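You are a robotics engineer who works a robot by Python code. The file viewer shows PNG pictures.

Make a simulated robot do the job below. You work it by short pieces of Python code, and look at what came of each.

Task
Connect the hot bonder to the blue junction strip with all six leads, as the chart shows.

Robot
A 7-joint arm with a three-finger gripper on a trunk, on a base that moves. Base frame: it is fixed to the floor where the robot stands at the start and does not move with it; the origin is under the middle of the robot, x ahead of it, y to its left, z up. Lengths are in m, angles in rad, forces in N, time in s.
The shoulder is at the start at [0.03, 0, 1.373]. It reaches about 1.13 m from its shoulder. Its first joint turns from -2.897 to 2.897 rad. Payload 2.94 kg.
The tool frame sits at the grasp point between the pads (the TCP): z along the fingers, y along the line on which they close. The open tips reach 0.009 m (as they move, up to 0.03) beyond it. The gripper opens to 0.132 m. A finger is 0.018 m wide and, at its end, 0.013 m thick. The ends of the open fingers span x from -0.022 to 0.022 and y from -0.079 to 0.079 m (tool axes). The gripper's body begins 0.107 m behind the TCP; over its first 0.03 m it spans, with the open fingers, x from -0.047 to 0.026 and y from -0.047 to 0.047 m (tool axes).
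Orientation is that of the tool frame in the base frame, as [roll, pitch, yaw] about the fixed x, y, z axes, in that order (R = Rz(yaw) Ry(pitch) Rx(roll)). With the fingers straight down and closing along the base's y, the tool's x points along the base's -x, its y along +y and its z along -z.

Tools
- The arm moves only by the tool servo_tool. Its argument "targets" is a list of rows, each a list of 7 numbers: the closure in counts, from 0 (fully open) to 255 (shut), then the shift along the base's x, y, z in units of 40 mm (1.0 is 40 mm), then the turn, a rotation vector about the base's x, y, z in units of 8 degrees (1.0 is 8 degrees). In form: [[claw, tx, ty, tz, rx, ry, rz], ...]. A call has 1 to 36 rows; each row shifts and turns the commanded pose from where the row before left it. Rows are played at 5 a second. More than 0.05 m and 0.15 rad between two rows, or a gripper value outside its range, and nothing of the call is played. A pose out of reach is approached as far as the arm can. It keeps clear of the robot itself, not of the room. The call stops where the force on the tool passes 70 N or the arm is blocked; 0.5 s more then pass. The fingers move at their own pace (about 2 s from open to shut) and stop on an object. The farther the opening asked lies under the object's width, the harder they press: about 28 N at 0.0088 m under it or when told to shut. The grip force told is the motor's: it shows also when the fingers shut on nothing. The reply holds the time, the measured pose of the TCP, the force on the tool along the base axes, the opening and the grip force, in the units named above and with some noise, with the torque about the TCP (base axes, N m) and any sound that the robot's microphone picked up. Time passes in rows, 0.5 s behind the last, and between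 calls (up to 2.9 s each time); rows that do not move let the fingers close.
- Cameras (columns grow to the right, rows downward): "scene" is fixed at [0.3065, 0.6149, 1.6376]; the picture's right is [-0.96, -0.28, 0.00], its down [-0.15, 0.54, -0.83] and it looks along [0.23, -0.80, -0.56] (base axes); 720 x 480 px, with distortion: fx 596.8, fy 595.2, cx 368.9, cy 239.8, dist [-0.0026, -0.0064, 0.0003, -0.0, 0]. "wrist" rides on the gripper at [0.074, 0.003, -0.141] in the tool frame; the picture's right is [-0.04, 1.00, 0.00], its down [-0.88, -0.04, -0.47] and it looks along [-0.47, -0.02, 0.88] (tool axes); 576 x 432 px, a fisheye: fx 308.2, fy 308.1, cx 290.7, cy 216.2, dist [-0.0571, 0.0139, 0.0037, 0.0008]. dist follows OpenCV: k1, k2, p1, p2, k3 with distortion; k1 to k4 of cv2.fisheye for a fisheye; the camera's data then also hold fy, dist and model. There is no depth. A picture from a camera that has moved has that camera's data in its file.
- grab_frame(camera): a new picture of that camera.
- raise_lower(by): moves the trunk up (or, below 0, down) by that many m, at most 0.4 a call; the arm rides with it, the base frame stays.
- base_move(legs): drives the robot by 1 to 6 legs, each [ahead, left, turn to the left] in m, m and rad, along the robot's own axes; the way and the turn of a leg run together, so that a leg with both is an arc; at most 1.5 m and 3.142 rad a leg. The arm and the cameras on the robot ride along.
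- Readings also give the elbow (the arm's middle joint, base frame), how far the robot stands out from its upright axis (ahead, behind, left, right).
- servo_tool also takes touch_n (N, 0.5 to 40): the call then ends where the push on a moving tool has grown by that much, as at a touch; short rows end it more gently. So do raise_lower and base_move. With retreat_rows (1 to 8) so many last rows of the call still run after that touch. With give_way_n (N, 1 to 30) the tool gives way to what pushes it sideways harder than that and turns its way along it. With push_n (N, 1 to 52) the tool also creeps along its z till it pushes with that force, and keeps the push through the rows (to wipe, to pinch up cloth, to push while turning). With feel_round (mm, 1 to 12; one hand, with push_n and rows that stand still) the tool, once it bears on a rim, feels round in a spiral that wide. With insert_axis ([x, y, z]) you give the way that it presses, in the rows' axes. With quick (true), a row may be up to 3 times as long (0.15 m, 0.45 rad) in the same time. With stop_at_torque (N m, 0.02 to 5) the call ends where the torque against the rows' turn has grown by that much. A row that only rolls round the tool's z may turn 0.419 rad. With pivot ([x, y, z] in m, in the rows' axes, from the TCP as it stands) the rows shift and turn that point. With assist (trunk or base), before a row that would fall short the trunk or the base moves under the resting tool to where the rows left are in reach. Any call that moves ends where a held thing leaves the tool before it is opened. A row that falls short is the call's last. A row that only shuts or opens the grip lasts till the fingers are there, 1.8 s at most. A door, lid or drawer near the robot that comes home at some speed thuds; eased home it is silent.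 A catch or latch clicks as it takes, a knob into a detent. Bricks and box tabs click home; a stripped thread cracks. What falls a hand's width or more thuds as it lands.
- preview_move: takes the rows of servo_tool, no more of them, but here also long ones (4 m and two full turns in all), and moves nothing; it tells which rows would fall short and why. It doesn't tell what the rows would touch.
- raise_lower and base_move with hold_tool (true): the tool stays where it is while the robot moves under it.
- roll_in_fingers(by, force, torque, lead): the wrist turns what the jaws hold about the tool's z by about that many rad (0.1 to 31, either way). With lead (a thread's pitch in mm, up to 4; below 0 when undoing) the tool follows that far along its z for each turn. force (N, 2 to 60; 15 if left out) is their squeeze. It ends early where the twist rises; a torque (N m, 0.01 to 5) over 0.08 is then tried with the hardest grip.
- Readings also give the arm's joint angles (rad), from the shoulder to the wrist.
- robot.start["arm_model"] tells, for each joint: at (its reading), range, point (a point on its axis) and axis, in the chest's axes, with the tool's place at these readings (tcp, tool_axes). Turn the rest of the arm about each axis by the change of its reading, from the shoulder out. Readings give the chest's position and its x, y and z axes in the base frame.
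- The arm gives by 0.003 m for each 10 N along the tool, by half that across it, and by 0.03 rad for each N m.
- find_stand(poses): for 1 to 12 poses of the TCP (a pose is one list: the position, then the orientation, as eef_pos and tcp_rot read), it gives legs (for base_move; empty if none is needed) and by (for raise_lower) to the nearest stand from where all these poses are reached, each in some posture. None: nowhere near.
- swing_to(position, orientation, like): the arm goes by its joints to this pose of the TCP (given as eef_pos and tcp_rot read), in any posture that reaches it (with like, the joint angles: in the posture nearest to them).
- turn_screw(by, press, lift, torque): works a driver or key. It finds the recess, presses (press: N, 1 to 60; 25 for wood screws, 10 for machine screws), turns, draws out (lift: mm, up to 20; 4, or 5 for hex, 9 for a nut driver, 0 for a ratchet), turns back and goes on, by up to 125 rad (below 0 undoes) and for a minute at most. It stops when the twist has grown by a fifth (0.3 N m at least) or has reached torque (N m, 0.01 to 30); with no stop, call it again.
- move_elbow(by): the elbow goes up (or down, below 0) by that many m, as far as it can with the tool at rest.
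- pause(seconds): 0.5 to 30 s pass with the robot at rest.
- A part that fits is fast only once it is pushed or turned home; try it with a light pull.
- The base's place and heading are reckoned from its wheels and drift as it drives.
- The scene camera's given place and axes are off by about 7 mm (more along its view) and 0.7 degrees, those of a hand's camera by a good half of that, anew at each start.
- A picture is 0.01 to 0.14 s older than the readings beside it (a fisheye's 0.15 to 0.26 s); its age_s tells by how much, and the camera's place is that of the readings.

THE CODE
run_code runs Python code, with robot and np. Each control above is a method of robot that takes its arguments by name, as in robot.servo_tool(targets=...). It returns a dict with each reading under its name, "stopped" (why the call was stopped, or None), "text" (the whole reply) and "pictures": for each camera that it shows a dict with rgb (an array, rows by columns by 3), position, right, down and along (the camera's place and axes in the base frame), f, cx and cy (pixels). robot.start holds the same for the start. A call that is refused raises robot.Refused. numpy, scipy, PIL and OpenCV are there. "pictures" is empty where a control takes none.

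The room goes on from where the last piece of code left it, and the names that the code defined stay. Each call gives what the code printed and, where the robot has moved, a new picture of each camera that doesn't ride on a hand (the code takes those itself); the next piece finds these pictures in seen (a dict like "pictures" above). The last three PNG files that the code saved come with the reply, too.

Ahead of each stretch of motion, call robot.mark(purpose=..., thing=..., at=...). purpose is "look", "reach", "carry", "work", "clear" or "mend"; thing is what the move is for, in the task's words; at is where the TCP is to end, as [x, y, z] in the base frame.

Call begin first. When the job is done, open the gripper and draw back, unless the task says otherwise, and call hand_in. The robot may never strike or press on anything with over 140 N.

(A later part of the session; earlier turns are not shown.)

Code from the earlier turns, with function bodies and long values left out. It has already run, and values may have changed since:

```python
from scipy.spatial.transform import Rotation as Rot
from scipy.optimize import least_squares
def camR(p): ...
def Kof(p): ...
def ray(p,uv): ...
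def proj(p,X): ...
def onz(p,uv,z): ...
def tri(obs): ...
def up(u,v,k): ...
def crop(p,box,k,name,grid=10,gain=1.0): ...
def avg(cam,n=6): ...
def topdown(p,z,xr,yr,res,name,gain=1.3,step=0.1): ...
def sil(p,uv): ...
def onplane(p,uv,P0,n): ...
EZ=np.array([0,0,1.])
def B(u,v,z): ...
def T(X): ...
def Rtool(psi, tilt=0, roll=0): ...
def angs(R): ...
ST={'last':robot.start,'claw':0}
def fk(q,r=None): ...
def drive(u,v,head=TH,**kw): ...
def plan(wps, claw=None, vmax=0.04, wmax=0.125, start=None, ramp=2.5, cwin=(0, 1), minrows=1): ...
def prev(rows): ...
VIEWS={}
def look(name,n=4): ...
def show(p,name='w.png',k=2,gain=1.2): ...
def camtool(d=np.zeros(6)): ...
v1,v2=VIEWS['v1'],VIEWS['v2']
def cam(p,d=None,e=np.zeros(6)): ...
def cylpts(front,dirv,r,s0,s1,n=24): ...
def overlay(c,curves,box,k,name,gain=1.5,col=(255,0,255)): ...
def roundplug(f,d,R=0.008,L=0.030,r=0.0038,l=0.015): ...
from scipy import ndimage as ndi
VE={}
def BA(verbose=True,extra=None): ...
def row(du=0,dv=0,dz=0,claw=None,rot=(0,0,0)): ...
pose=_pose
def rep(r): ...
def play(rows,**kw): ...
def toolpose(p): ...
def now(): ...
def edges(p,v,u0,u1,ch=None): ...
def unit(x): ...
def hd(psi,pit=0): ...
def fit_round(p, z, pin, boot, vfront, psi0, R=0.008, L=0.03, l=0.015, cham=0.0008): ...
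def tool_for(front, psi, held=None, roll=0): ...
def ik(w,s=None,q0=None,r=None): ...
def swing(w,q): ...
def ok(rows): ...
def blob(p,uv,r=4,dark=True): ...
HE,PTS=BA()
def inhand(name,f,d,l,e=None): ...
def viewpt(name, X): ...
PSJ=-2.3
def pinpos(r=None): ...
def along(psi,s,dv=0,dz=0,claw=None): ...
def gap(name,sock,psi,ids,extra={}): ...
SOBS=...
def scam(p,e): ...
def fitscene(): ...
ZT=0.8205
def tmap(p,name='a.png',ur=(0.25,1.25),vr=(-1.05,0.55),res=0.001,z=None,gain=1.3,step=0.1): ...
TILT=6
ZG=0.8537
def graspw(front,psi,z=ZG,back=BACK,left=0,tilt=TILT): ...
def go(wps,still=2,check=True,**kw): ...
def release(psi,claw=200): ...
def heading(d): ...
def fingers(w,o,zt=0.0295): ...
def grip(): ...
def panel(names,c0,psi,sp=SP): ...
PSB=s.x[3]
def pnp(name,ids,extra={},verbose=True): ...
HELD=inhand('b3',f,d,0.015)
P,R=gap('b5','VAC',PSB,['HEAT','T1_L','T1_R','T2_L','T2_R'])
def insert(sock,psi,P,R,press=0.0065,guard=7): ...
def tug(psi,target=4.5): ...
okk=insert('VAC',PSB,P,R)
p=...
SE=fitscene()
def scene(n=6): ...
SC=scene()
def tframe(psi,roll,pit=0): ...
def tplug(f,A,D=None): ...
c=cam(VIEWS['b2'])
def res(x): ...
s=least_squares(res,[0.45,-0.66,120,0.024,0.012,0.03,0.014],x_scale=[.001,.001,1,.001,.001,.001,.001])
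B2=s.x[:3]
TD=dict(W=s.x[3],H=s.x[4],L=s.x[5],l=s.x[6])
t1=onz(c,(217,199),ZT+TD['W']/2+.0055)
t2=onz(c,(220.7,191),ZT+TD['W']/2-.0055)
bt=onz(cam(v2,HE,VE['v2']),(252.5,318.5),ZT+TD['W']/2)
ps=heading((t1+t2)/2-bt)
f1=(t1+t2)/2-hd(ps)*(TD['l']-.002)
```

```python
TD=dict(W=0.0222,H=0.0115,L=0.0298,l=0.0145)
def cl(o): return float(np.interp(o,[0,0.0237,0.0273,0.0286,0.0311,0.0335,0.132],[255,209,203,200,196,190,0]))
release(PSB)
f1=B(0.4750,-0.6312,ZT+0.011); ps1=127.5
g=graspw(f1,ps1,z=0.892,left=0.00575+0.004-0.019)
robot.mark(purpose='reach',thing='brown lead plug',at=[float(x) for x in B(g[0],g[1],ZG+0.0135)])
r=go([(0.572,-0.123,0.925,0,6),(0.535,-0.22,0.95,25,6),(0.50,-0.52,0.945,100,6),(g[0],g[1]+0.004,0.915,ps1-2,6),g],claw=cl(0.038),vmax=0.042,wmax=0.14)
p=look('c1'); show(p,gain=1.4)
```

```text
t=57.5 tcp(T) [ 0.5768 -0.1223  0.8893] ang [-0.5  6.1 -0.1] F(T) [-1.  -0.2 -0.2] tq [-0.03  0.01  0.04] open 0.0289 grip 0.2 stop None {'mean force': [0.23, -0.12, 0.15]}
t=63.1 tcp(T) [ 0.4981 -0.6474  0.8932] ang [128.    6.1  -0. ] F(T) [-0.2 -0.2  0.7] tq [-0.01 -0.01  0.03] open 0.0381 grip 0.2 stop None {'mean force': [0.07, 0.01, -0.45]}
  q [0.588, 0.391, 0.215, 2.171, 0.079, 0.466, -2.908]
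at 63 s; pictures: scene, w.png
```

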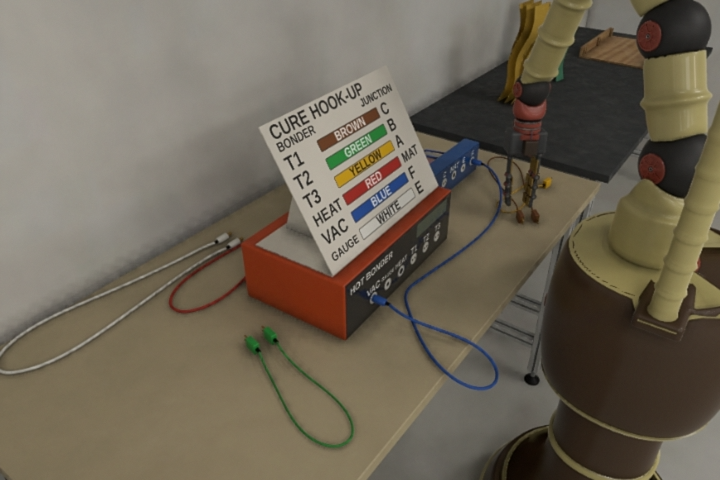

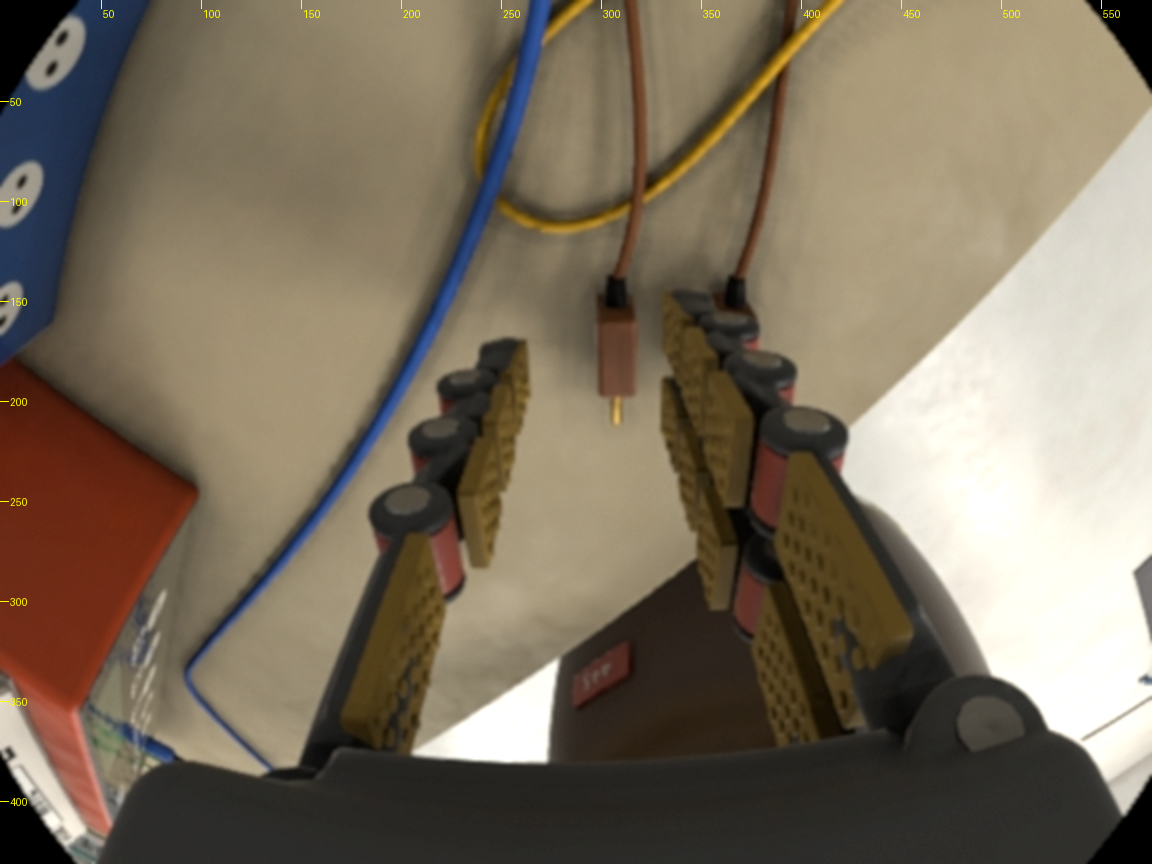

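```python
def samp(im,uv): return np.stack([ndi.map_coordinates(im[...,k],[uv[...,1],uv[...,0]],order=3,mode='nearest',prefilter=False) for k in range(3)],-1)
def fit_t(name,x0,roll=None,e=None,skip=(),search=4,iters=5,zc=None,held=False,verbose=True):
    # x0: u,v,psi of the front face's middle; roll 90 on edge, 0 flat. Fits body outline and pins to colour edges.
    p=VIEWS[name]; c=cam(p,HE,np.zeros(6) if e is None else e); im=ndi.spline_filter1d(ndi.spline_filter1d(p['rgb'].astype(float),axis=0),axis=1)
    W,H,L,l=TD['W']/2,TD['H']/2,TD['L'],TD['l']; x=np.array(x0,float); rr=np.radians(roll)
    z=ZT+abs(W*np.sin(rr))+abs(H*np.cos(rr)) if zc is None else zc
    def fr(x): return B(x[0],x[1],z),tframe(x[2],roll)
    for it in range(iters):
        f,A=fr(x); cl_=A.T@(c['position']-f); pts=[]
        vis={('y',s):s*cl_[1]>W for s in(1,-1)}; vis.update({('z',s):s*cl_[2]>H for s in(1,-1)}); vis[('x',1)]=cl_[0]>0; vis[('x',-1)]=cl_[0]<-L
        ts=np.linspace(.2,.8,5)
        for sy in(1,-1):
            for sz in(1,-1):
                if vis[('y',sy)]!=vis[('z',sz)] and 'side' not in skip: pts+=[((-L*t,sy*W,sz*H),(1,0,0),'side') for t in ts]
        for sx,xx,tag in((1,-0.0003,'front'),(-1,-L+.0003,'rear')):
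            for s in(1,-1):
                if vis[('x',sx)]!=vis[('y',s)]: pts+=[((xx,s*W,H*t),(0,0,1),tag) for t in(-.75,-.6,.6,.75)]
                if vis[('x',sx)]!=vis[('z',s)]: pts+=[((xx,W*t,s*H),(0,1,0),tag) for t in(-.8,-.15,0,.15,.8)]
        pts=[q for q in pts if q[2] not in skip]
        X=np.array([q[0] for q in pts]); Dv=np.array([q[1] for q in pts],float); uv=proj(c,X@A.T+f); tg_=proj(c,(X+Dv*.001)@A.T+f)-uv; n=np.stack([-tg_[:,1],tg_[:,0]],1); n/=np.linalg.norm(n,axis=1)[:,None]
        sr=search if it<2 else 2; ss=np.arange(-sr,sr+.01,.1); Q=uv[:,None]+ss[None,:,None]*n[:,None]
        a=samp(im,Q+.7*n[:,None]); b=samp(im,Q-.7*n[:,None]); ch=lambda v:v/(v.sum(-1,keepdims=True)+10)
        G=np.linalg.norm(ch(a)-ch(b),axis=-1); k=G.argmax(1); tgt=uv+ss[k][:,None]*n; good=(k>0)&(k<len(ss)-1)
        def res(x):
            f,A=fr(x); return ((proj(c,X@A.T+f)-tgt)*n).sum(1)[good]
        s=least_squares(res,x,x_scale=[.001,.001,1],loss='soft_l1',f_scale=0.5); x=s.x
    if verbose: print('fit',name,x,'rms',np.sqrt(np.mean(s.fun**2)).round(2),good.sum(),len(good))
    return x,*fr(x)
x,f,A=fit_t('c1',[0.475,-0.631,127.5],90)
overlay(cam(VIEWS['c1']),tplug(f,A),(270,120,380,225),8,'a.png')
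```

```text
fit c1 [  0.4755  -0.6301 127.4082] rms 0.7 27 28
at 63 s; pictures: a.png
```

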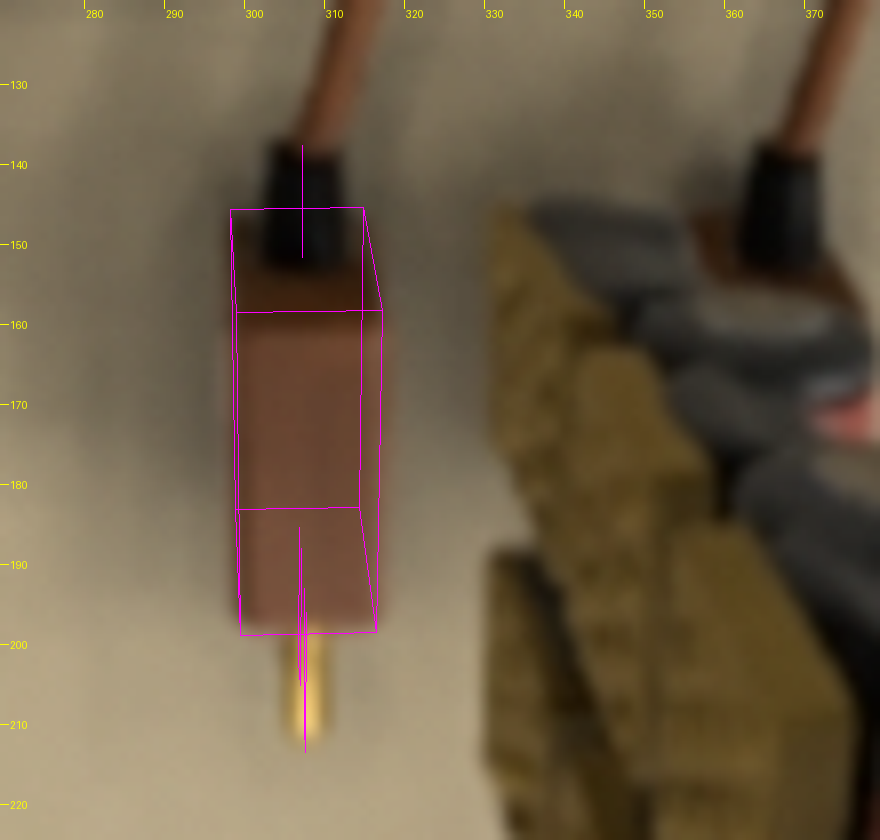

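```python
TD=dict(W=0.022,H=0.012,L=0.0285,l=0.0145)
x,f,A=fit_t('c1',x,90)
def tip(f,psi,side=1,o=0.038,push=0.017,back=0.0255):
    # side +1: the pair (left) pushes the plug over to the right; -1: the single finger pushes it to the left
    y0=0.006-o/2; z=ZG+(0.0135 if side>0 else 0.015)
    W=lambda y,zz: graspw(f,psi,z=zz,left=side*y,back=back)
    robot.mark(purpose='work',thing='lay the plug flat',at=[float(q) for q in B(*W(y0-push,z+0.003)[:3])])
    return go([W(y0+0.004,z+0.008),W(y0+0.002,z),W(y0-0.006,z+0.002),W(y0-push,z+0.003)],claw=cl(o),vmax=0.008,ramp=1.5)
r=tip(f,x[2])
p=look('c2'); crop(p,(230,110,380,260),6,'a.png',gain=1.6)
```

```text
fit c1 [  0.4756  -0.6305 128.0584] rms 0.55 27 28
t=64.9 tcp(T) [ 0.5157 -0.6328  0.8713] ang [128.    5.8   0. ] F(T) [-0.9  0.   0.5] tq [-0.04 -0.03 -0.02] open 0.0381 grip 0.0 stop None {'mean force': [-0.37, -0.4, -0.05]}
  q [0.536, 0.435, 0.239, 2.142, 0.091, 0.419, -2.868]
at 65 s; pictures: scene, a.png
```

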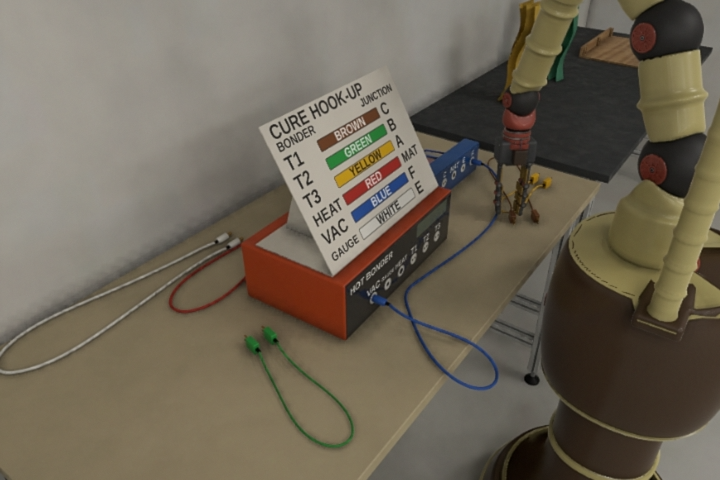

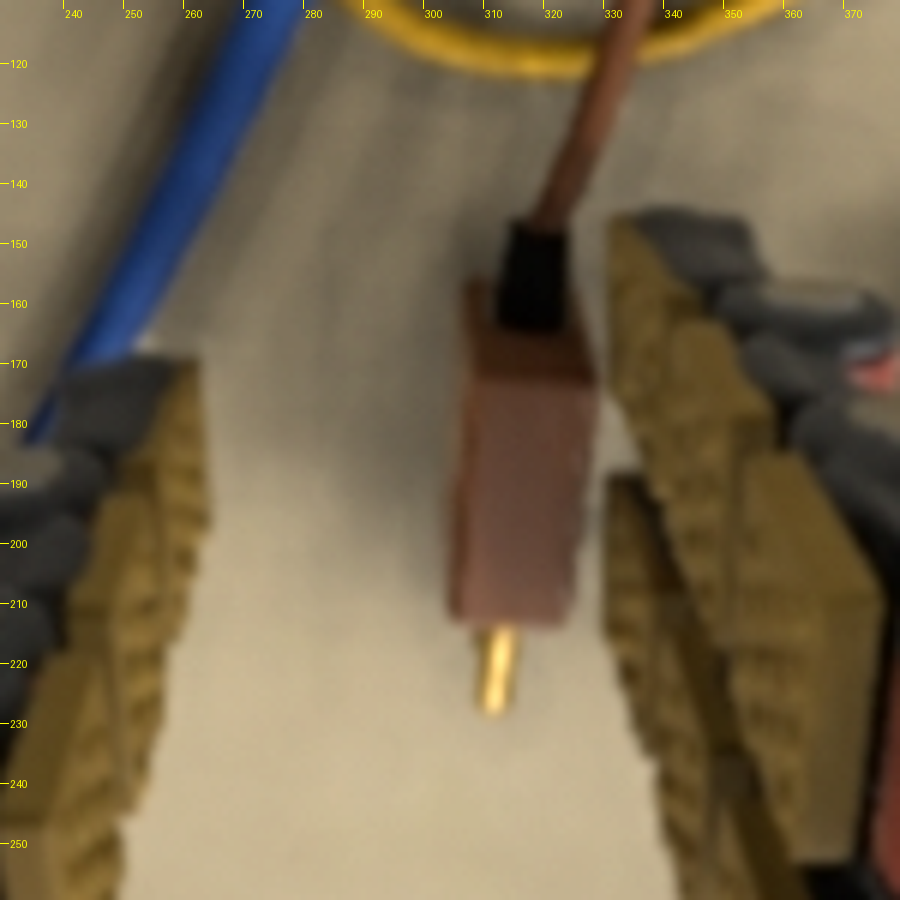

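```python
c=cam(VIEWS['c2']); a=onz(c,(313.8,213.5),ZT+0.022); b=onz(c,(318.3,173),ZT+0.022); print(T(a),heading(a-b))
x,f,A=fit_t('c2',[T(a)[0],T(a)[1],heading(a-b)],90,skip=('rear',))
overlay(c,tplug(f,A),(280,135,350,240),8,'a.png')
def edgew(f,psi,y,h,o,side,back=0.027,tilt=TILT):
    # TCP pose that puts the inner bottom edge of the pair's front finger (side +1) or of the single finger (-1) at y left of the plug's middle, h over the table
    zt=0.0298-(o/2)**2/0.24; xx=-0.004 if side>0 else 0.009; t=np.radians(tilt)
    return graspw(f,psi,z=0.8208+h+zt*np.cos(t)+xx*np.sin(t),left=y-side*o/2,back=back,tilt=tilt)
print(np.array(edgew(f,x[2],0.002,0.025,0.038,1,back=0.029)),T(pose()[0]))
```

```text
[ 0.4929 -0.6193  0.8425] 122.86969454592598
fit c2 [  0.492   -0.6197 119.5117] rms 0.9 16 19
[  0.5211  -0.6366   0.8735 119.5117   6.       0.    ] [ 0.5157 -0.6328  0.8713]
at 65 s; pictures: a.png
```

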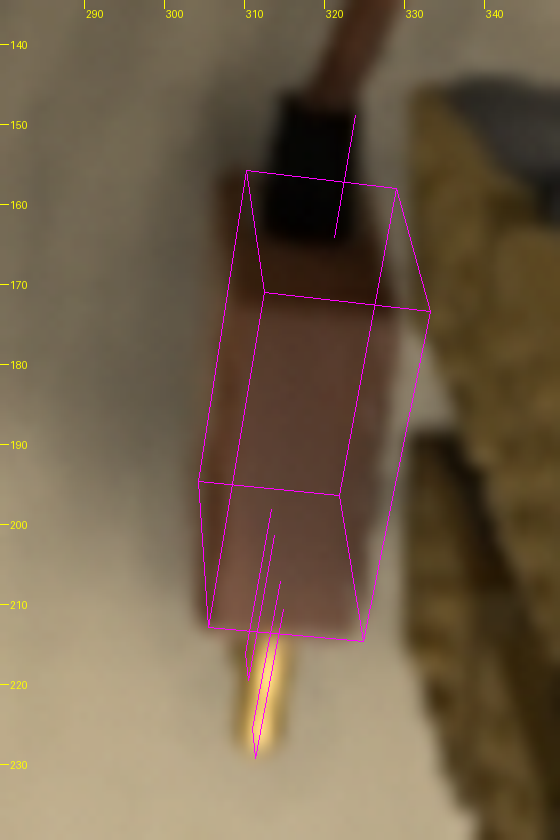

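```python
fB=B(0.4929,-0.6193,ZT+0.011); psB=122.9
E=lambda y,h: edgew(fB,psB,y,h,0.038,1,back=0.029)
robot.mark(purpose='work',thing='lay the brown plug flat',at=[float(q) for q in B(*E(0.023,0.011)[:3])])
r=go([E(0.006,0.0255),E(0.002,0.025),E(0.002,0.021)],vmax=0.004,wmax=0.04,ramp=1.5)
p=look('c3'); crop(p,(280,135,360,240),8,'a.png',gain=1.6)
```

```text
t=66.8 tcp(T) [ 0.5224 -0.6332  0.8674] ang [122.7   6.1  -0.1] F(T) [ 0.4 -0.4  0.5] tq [-0.    0.01  0.  ] open 0.0381 grip 0.0 stop None {'mean force': [0.19, -0.39, -0.24]}
  q [0.536, 0.449, 0.239, 2.122, 0.115, 0.426, -2.798]
at 67 s; pictures: scene, a.png
```

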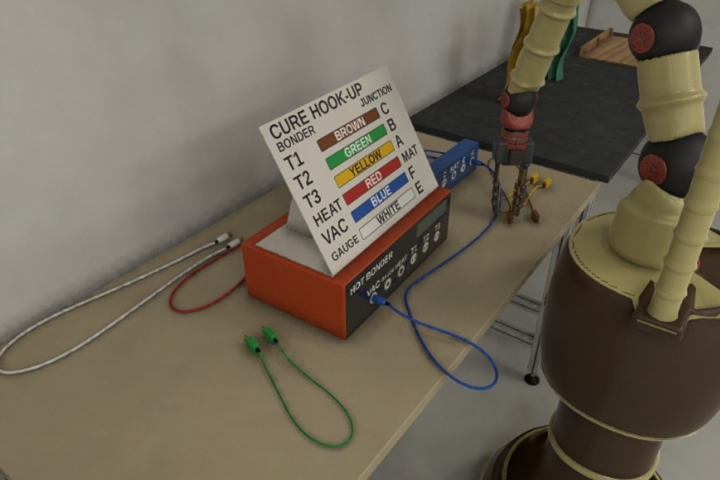

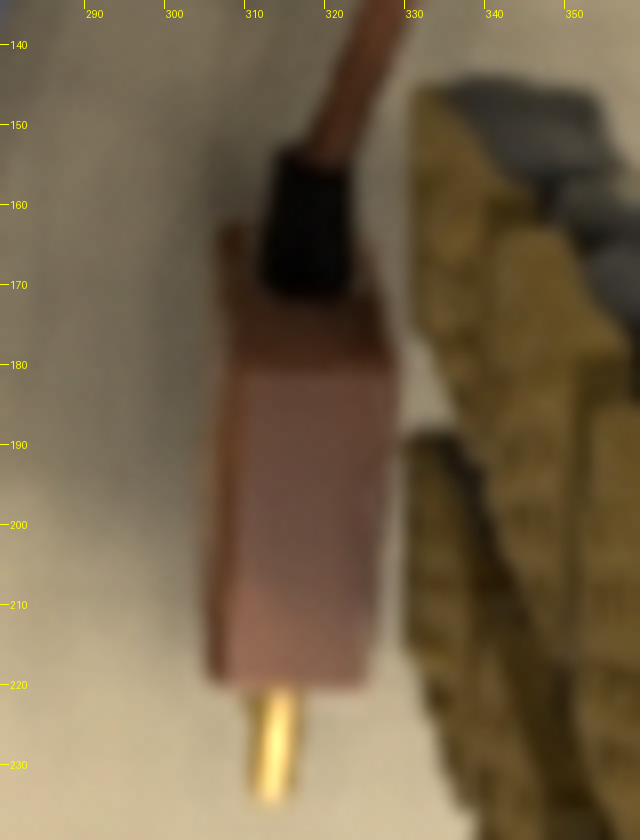

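```python
def topfit(name,fr,re,h):
    c=cam(VIEWS[name]); a=onz(c,fr,ZT+h); b=onz(c,re,ZT+h); print('top',T(a),'psi',round(heading(a-b),1),'len',round(np.linalg.norm(a-b),4)); a[2]=ZT+h/2; return a,heading(a-b)
fB,psB=topfit('c3',(315.3,220.3),(318.8,180.5),0.022)
E=lambda y,h: edgew(fB,psB,y,h,0.038,1,back=0.030)
r=go([E(0.008,0.029),E(0.004,0.033),E(0.002,0.031),E(0.002,0.026)],vmax=0.004,wmax=0.04,ramp=1.5)
p=look('c4'); crop(p,(280,135,360,240),8,'a.png',gain=1.6); print(np.array(E(0.002,0.026)))
```

```text
top [ 0.499  -0.6159  0.8425] psi 118.9 len 0.0273
t=68.9 tcp(T) [ 0.5282 -0.6335  0.8747] ang [118.9   6.1  -0. ] F(T) [ 0.3 -0.5 -0.1] tq [0.02 0.01 0.01] open 0.0381 grip 0.1 stop None {'mean force': [0.29, 0.26, -0.16]}
  q [0.532, 0.442, 0.232, 2.114, 0.122, 0.443, -2.735]
[  0.5284  -0.6339   0.8745 118.9391   6.       0.    ]
at 69 s; pictures: scene, a.png
```

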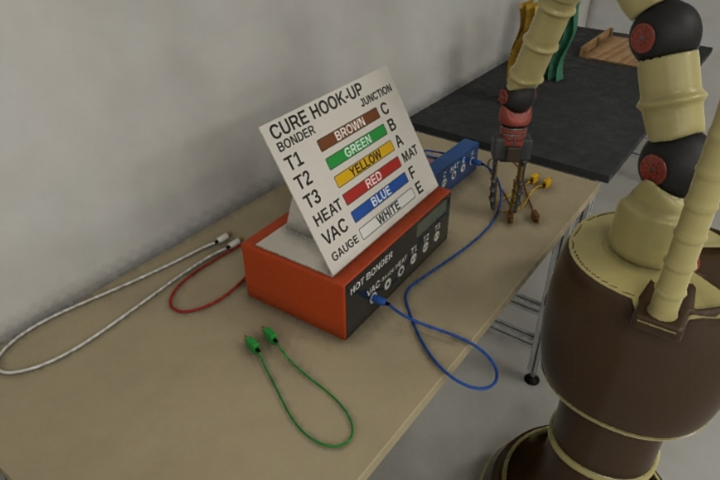

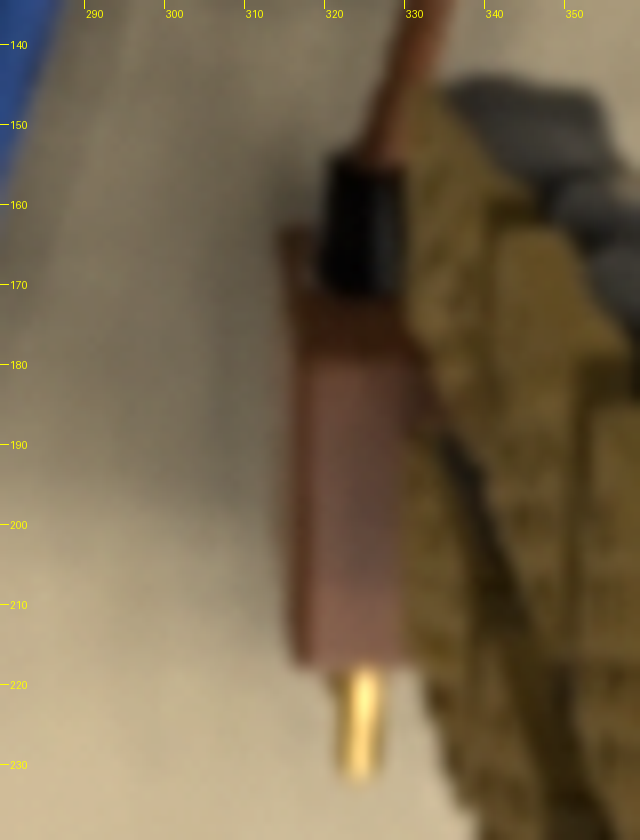

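```python
r=play([row(0,0,-0.0015)]+[row(0,0,-0.001)]*5,touch_n=1.5); print(r['text'].split('\n')[-1])
p=look('c5'); crop(p,(280,135,360,240),8,'a.png',gain=1.6)
```

```text
t=70.2 tcp(T) [ 0.5289 -0.6344  0.874 ] ang [118.9   6.1  -0. ] F(T) [-0.1  0.1 -1.2] tq [0.   0.02 0.02] open 0.0381 grip 0.0 stop stopped in row 4: the force on the tool changed by as much as was asked; the commanded pose now lies on the row's line, as far along as the tool got {}
stopped in row 4: the force on the tool changed by as much as was asked; the commanded pose now lies on the row's line, as far along as the tool got
at 70 s; pictures: scene, a.png
```

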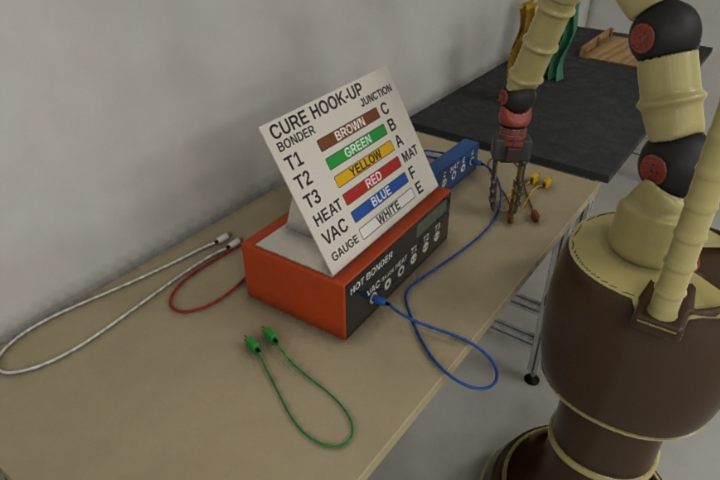

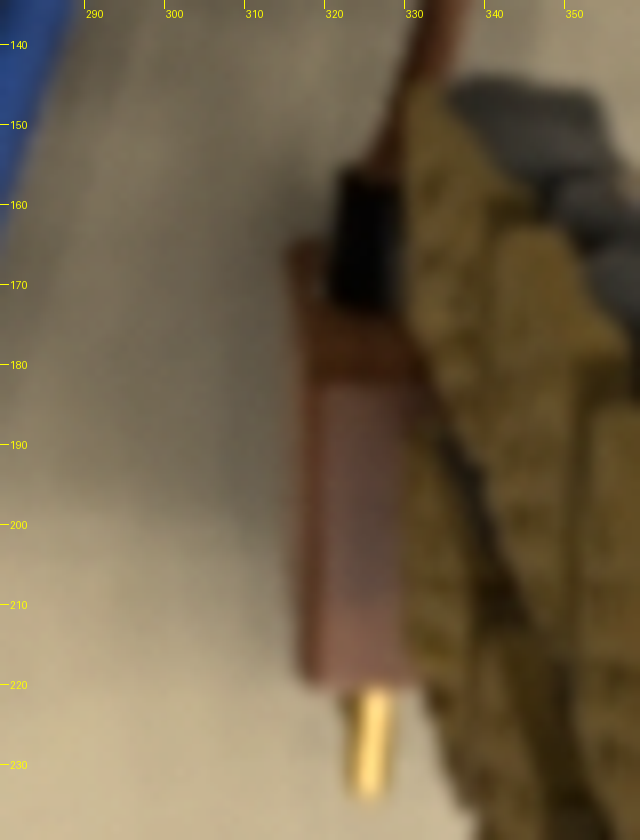

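```python
def rollrows(psi,side=1,press=0.0015,over=0.004,top=0.024,phis=(-9,0,10,20,30,39,47,54)):
    rho=np.hypot(over,top)-press; pts=[(0,0)]+[(over+rho*np.sin(np.radians(a)),rho*np.cos(np.radians(a))-top) for a in phis]
    return [along(psi,0,side*(b[0]-a[0]),b[1]-a[1]) for a,b in zip(pts,pts[1:])]
r=play(rollrows(psB)+[row()]*2)
p=look('c6'); crop(p,(240,120,380,260),6,'a.png',gain=1.6)
```

```text
t=72.3 tcp(T) [ 0.5088 -0.644   0.8636] ang [118.9   6.1  -0. ] F(T) [ 0.4 -0.1  0.1] tq [ 0.02 -0.03 -0.05] open 0.0381 grip 0.0 stop None {'mean force': [-0.16, 0.1, -0.44]}
at 72 s; pictures: scene, a.png
```

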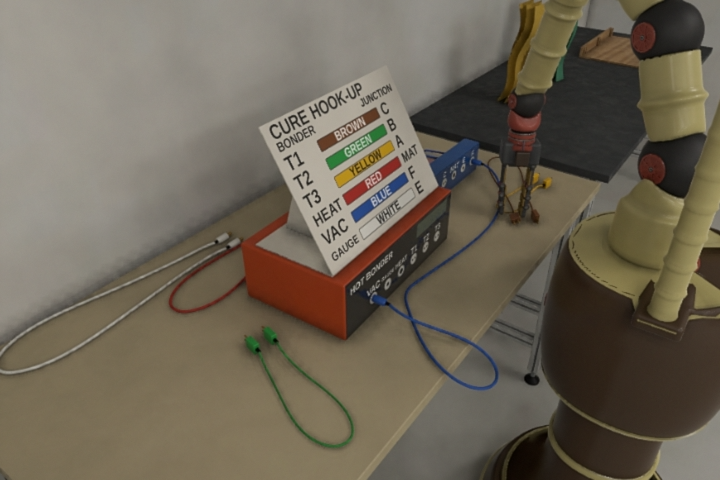

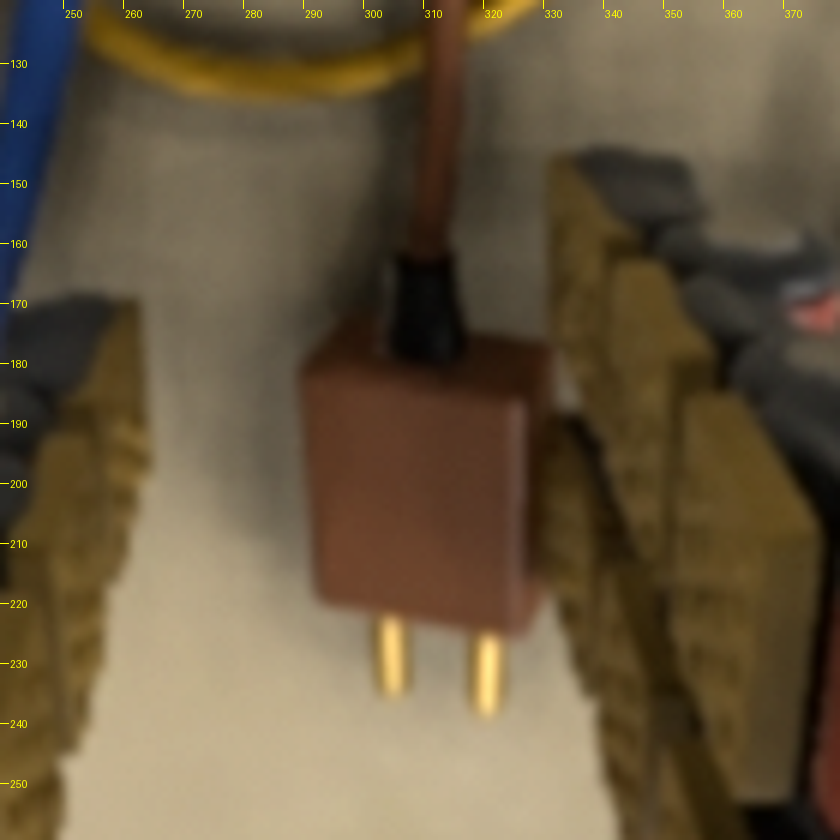

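```python
def fit_c(name,pts,x0,free=(),e=None,ontable=True,verbose=True):
    # pts: list of ((sx,sy,sz) body corner | ('pin',s), pixel); x: u,v,z,psi,roll,pitch
    c=cam(VIEWS[name],HE,np.zeros(6) if e is None else e)
    def model(D):
        o=[]
        for k,uv in pts:
            o.append([D['l'],k[1]*.0055,0] if k[0]=='pin' else [-D['L']-.0095,0,0] if k[0]=='boot' else [(-D['L'] if k[0]<0 else 0),k[1]*D['W']/2,k[2]*D['H']/2])
        return np.array(o)
    def res(x):
        D=dict(TD); D.update({k:x[6+i] for i,k in enumerate(free)}); A=tframe(x[3],x[4],x[5]); f=B(*x[:3])
        o=[(proj(c,model(D)@A.T+f)-np.array([uv for k,uv in pts])).ravel()/0.6,[x[5]/2.]]
        if ontable: o.append([(x[2]-ZT-abs(A[2,1])*D['W']/2-abs(A[2,2])*D['H']/2)/0.0005])
        return np.concatenate(o)
    s=least_squares(res,list(x0)+[TD[k] for k in free],x_scale=[.001]*3+[1]*3+[.001]*len(free))
    if verbose: print('fit',name,s.x,'sd',np.sqrt(np.diag(np.linalg.inv(s.jac.T@s.jac)))[:6],np.round(s.fun*.6,1))
    return s.x,B(*s.x[:3]),tframe(*s.x[3:6])
pts=[((-1,-1,1),(289.5,181.3)),((-1,1,1),(326.8,186)),((1,-1,1),(291.8,220)),((1,1,1),(326.8,226)),((-1,-1,-1),(297,172)),((-1,1,-1),(331.7,177)),(('pin',-1),(305,236)),(('pin',1),(321,239))]
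x,f,A=fit_c('c6',pts,[0.49,-0.62,0.83,119,30,0],free=('W','H','L','l'))
TD.update(dict(zip(('W','H','L','l'),x[6:])))
P,R=pose(); print('plug in tool',R.T@(f-P))
overlay(cam(VIEWS['c6']),tplug(f,A)+fingers(list(T(P))+list(angs(R)),0.038,0.0283),(250,140,370,250),8,'a.png')
```

```text
fit c6 [  0.4859  -0.6212   0.8303 120.4619  21.4507   0.3299   0.0225   0.0121   0.0277   0.0161] sd [0.0003 0.0005 0.0006 0.4241 1.2108 1.4013] [-0.1 -0.1 -0.2  0.2  0.5 -0.  -0.2 -0.  -0.3  0.3  0.5 -0.3  0.   0.  -0.3 -0.   0.1  0. ]
plug in tool [-0.0273  0.009   0.0364]
at 72 s; pictures: a.png
```

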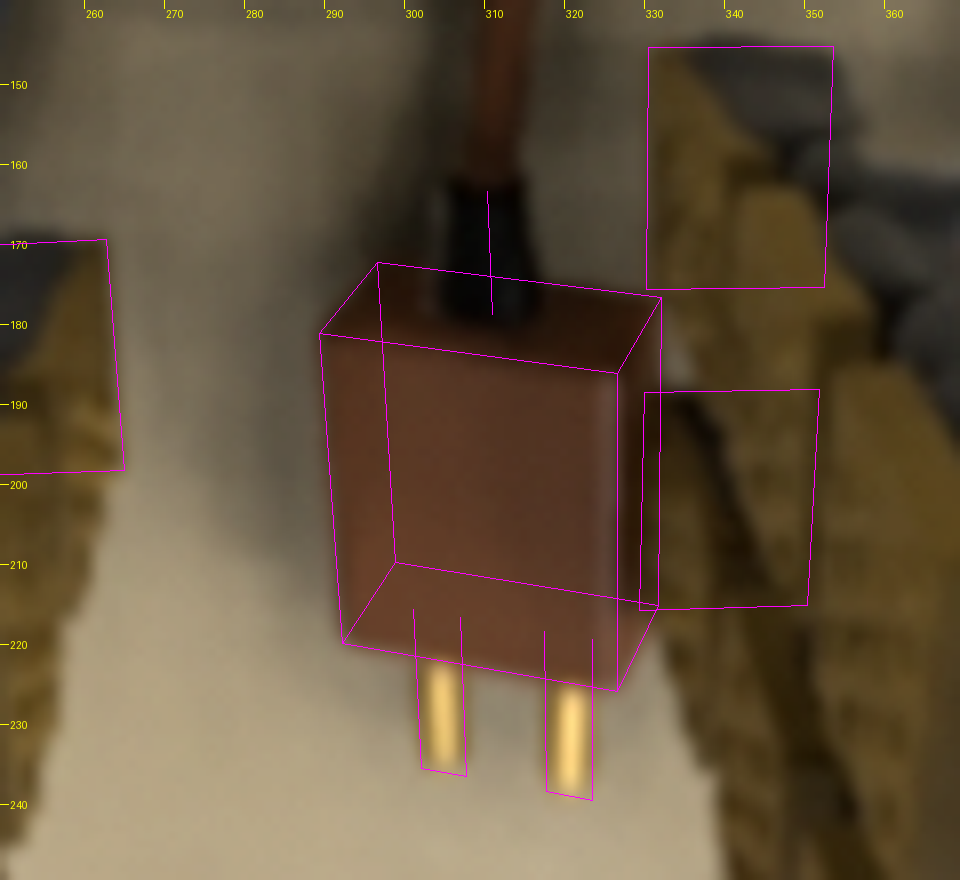

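```python
TD=dict(W=0.0224,H=0.012,L=0.0278,l=0.016)
robot.mark(purpose='reach',thing='brown lead plug',at=[float(q) for q in pose()[0]-EZ*0.0099])
r=play([along(psB,0,0.0006,-0.003),along(psB,0,0,-0.003),along(psB,0,-0.0003,-0.0025),along(psB,0,-0.0003,-0.0014),row()])
p=look('c7'); crop(p,(240,120,380,260),6,'a.png',gain=1.6)
```

```text
t=73.5 tcp(T) [ 0.5084 -0.6464  0.8528] ang [118.9   6.1  -0. ] F(T) [ 0.2 -0.4  0.2] tq [ 0.02  0.03 -0.01] open 0.0381 grip 0.0 stop None {}
at 74 s; pictures: scene, a.png
```

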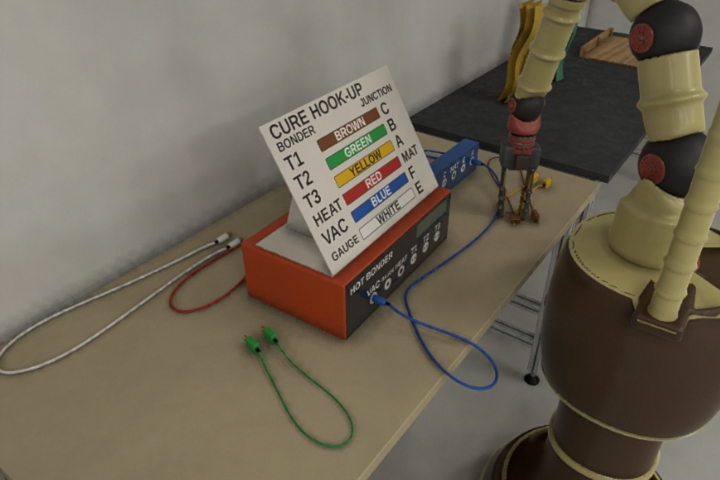

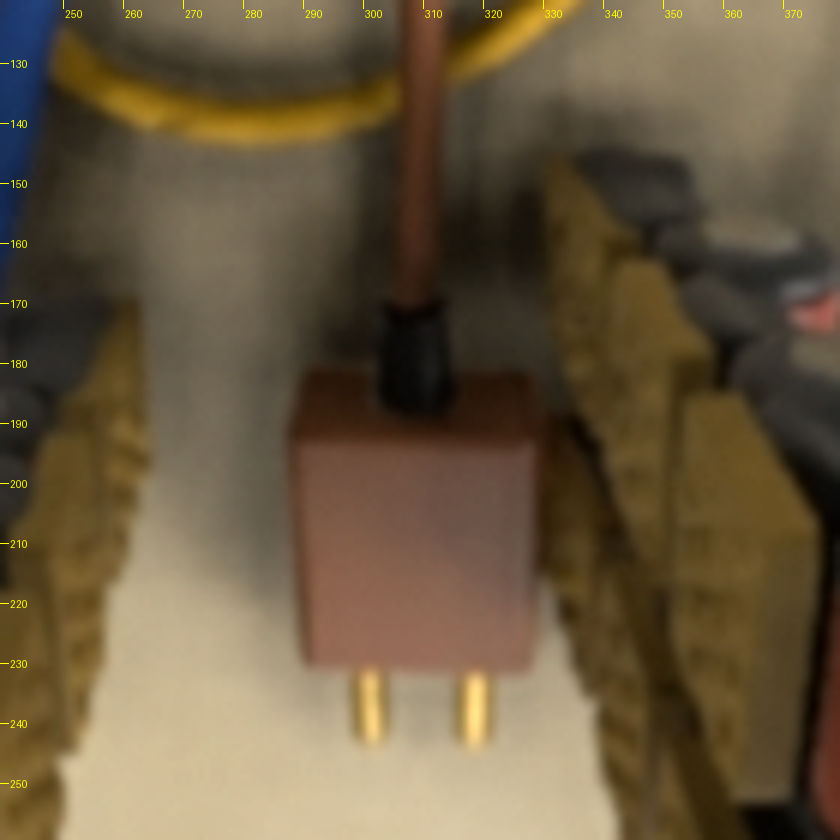

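```python
r=play([along(psB,0,0.002,0.0003,claw=255),row(claw=255),row(claw=255)])
p=look('c8'); crop(p,(255,150,345,255),9,'a.png',gain=1.7)
```

```text
t=74.3 tcp(T) [ 0.5064 -0.6462  0.854 ] ang [118.9   6.2   0. ] F(T) [ 0.1 -0.2 -0.2] tq [-0.01 -0.01  0.02] open 0.0266 grip 10.5 stop None {'mean force': [0.34, -0.2, 0.19]}
at 74 s; pictures: scene, a.png
```

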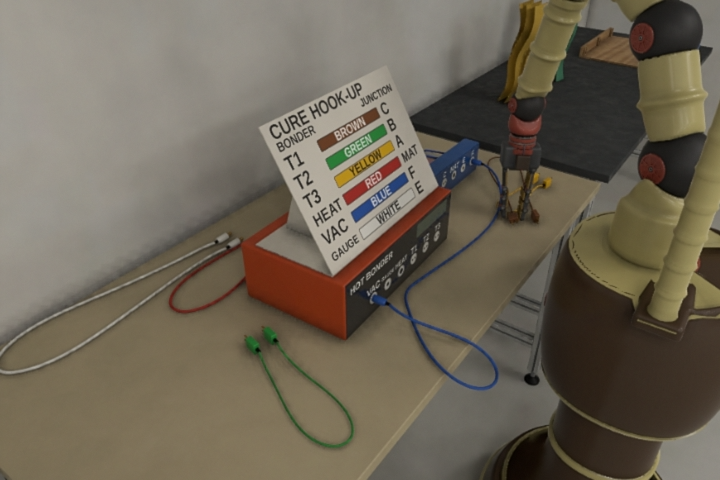

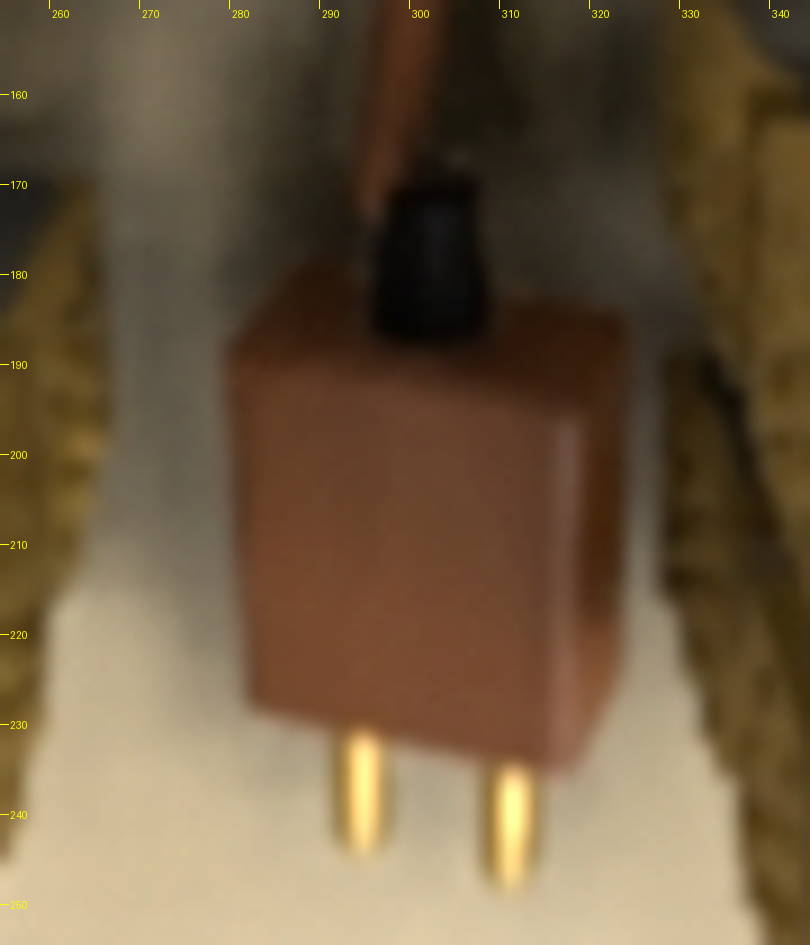

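```python
r=robot.pause(seconds=0.5); rep(r)
p=look('c9'); crop(p,(255,150,345,255),9,'a.png',gain=1.7)
```

```text
t=74.8 tcp(T) [ 0.5065 -0.6461  0.854 ] ang [118.9   6.2   0. ] F(T) [-0.3  0.4  0.9] tq [-0.01  0.01  0.  ] open 0.0266 grip 28.2 stop None {'mean force': [0.04, -0.3, 0.11]}
at 75 s; pictures: scene, a.png
```

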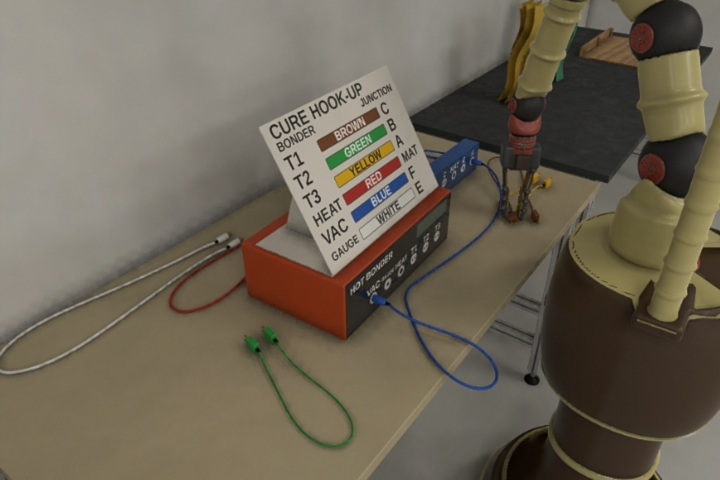

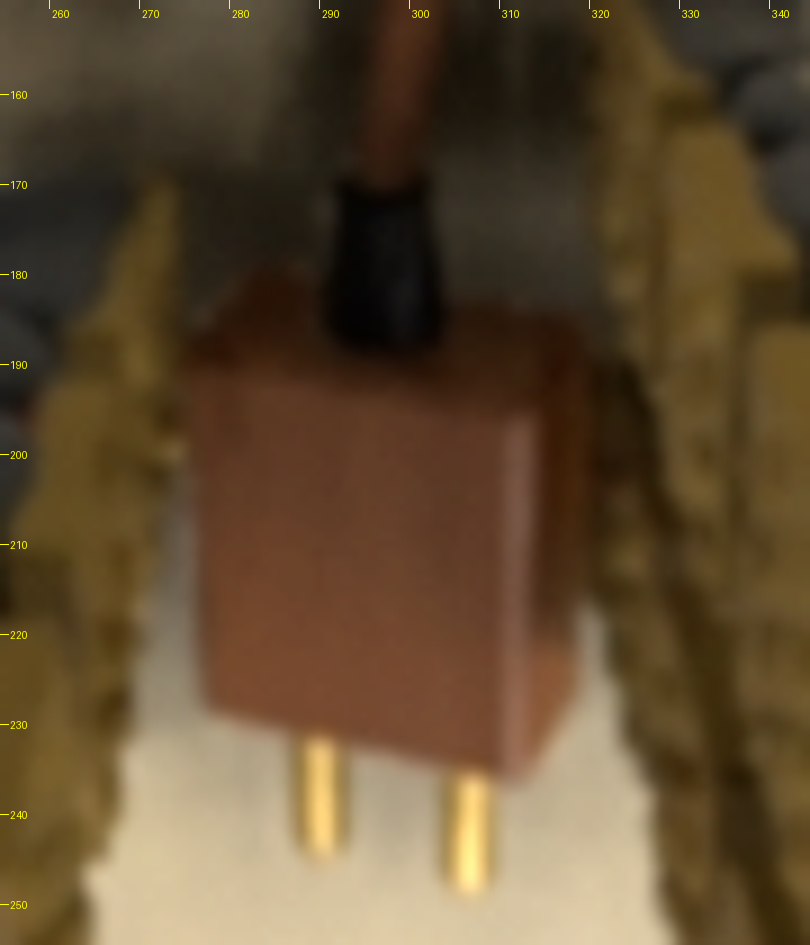

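```python
pts=[((-1,-1,1),(274.8,190)),((-1,1,1),(313.8,195.3)),((1,-1,1),(277.2,228.8)),((1,1,1),(313.2,237)),((-1,-1,-1),(283,179)),((-1,1,-1),(319.8,185.3)),((1,1,-1),(319,225.5)),(('pin',-1),(290.3,245)),(('pin',1),(307,249.3))]
x,f,A=fit_c('c9',pts,[0.49,-0.62,0.83,119,23,0])
def inhandT(name,f,A):
    P,R=toolpose(VIEWS[name]); h=dict(f=R.T@(f-P),d=R.T@A[:,0],up=R.T@A[:,2],l=TD['l']); print(h); return h
HELD=inhandT('c9',f,A)
overlay(cam(VIEWS['c9']),tplug(f,A),(255,150,345,255),8,'a.png')
tg=tool_for(PTS['C']-hd(PSJ)*(0.016+0.020),PSJ); print(np.array(tg))
P0=T(pose()[0])
wps=[(P0[0]+0.002,P0[1]-0.002,0.885,117,6,0),(0.555,-0.665,0.925,70,6,-8),(0.605,-0.645,0.91,15,6,tg[5]+3),tg]
rows=plan(wps,vmax=0.03); print(ok(rows),len(rows))
```

```text
fit c9 [  0.4914  -0.6189   0.8304 118.4005  20.8615   0.1099] sd [0.0002 0.0003 0.0005 0.3713 0.9119 0.6409] [ 0.2 -0.8 -0.2  0.4  0.4  0.4 -0.3 -0.4  0.1  0.6  0.1  0.1 -0.2 -0.4  0.3  0.3 -0.2 -0.4  0.   0.3]
{'f': array([-0.0284, -0.    ,  0.0269]), 'd': array([-0.9943, -0.0091,  0.1059]), 'up': array([-0.0957, -0.3555, -0.9297]), 'l': 0.016}
[  0.6372  -0.6341   0.8874  -1.741    5.8789 -20.8258]
(True, 'every row is in reach') 20
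at 75 s; pictures: scene, a.png
```

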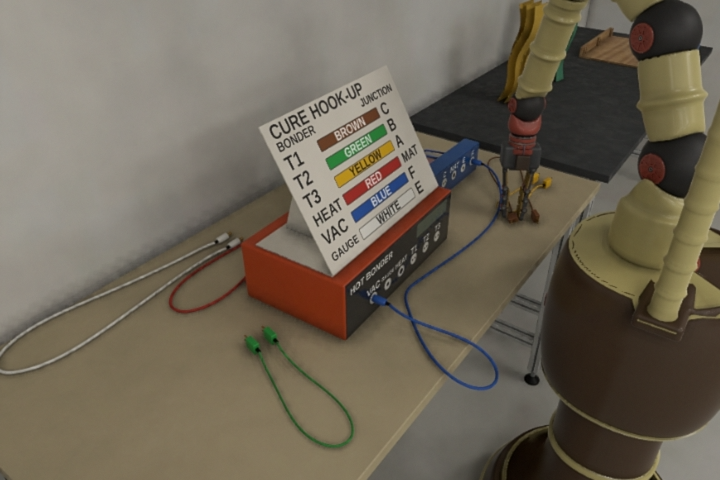

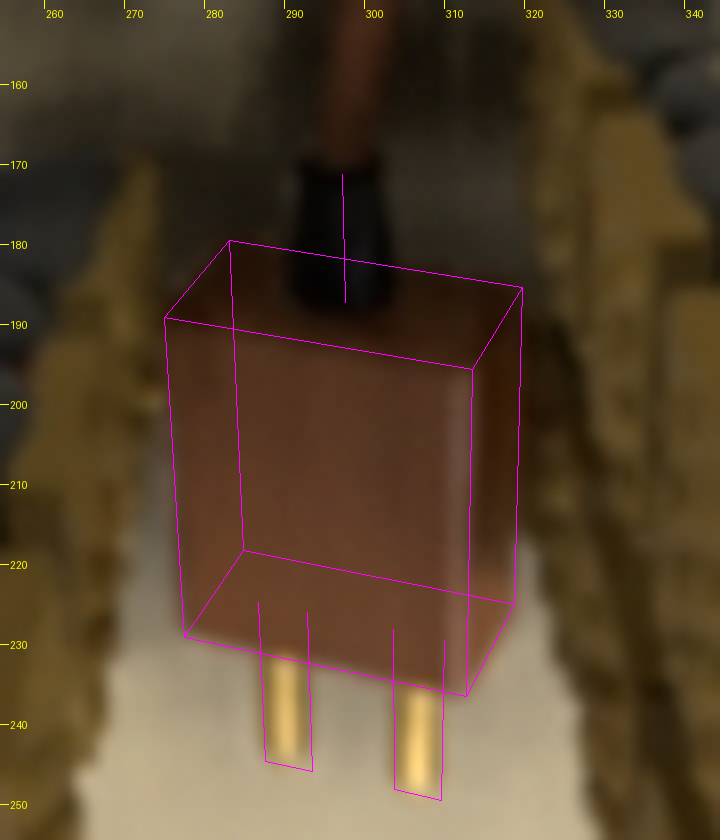

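```python
robot.mark(purpose='carry',thing='brown lead plug to junction C',at=[float(q) for q in B(*tg[:3])])
r=go(wps,vmax=0.03)
p=look('c10'); show(p,gain=1.4); crop(p,(255,150,345,300),7,'a.png',gain=1.6)
```

```text
t=79.5 tcp(T) [ 0.637  -0.6338  0.8867] ang [ -1.7   5.4 -20.6] F(T) [-1.   0.4  0.1] tq [0.01 0.   0.02] open 0.0266 grip 28.1 stop None {'mean force': [0.18, 0.01, -0.28]}
  q [0.236, 0.133, 0.85, 1.669, -0.843, 0.443, 0.525]
at 80 s; pictures: scene, w.png, a.png
```

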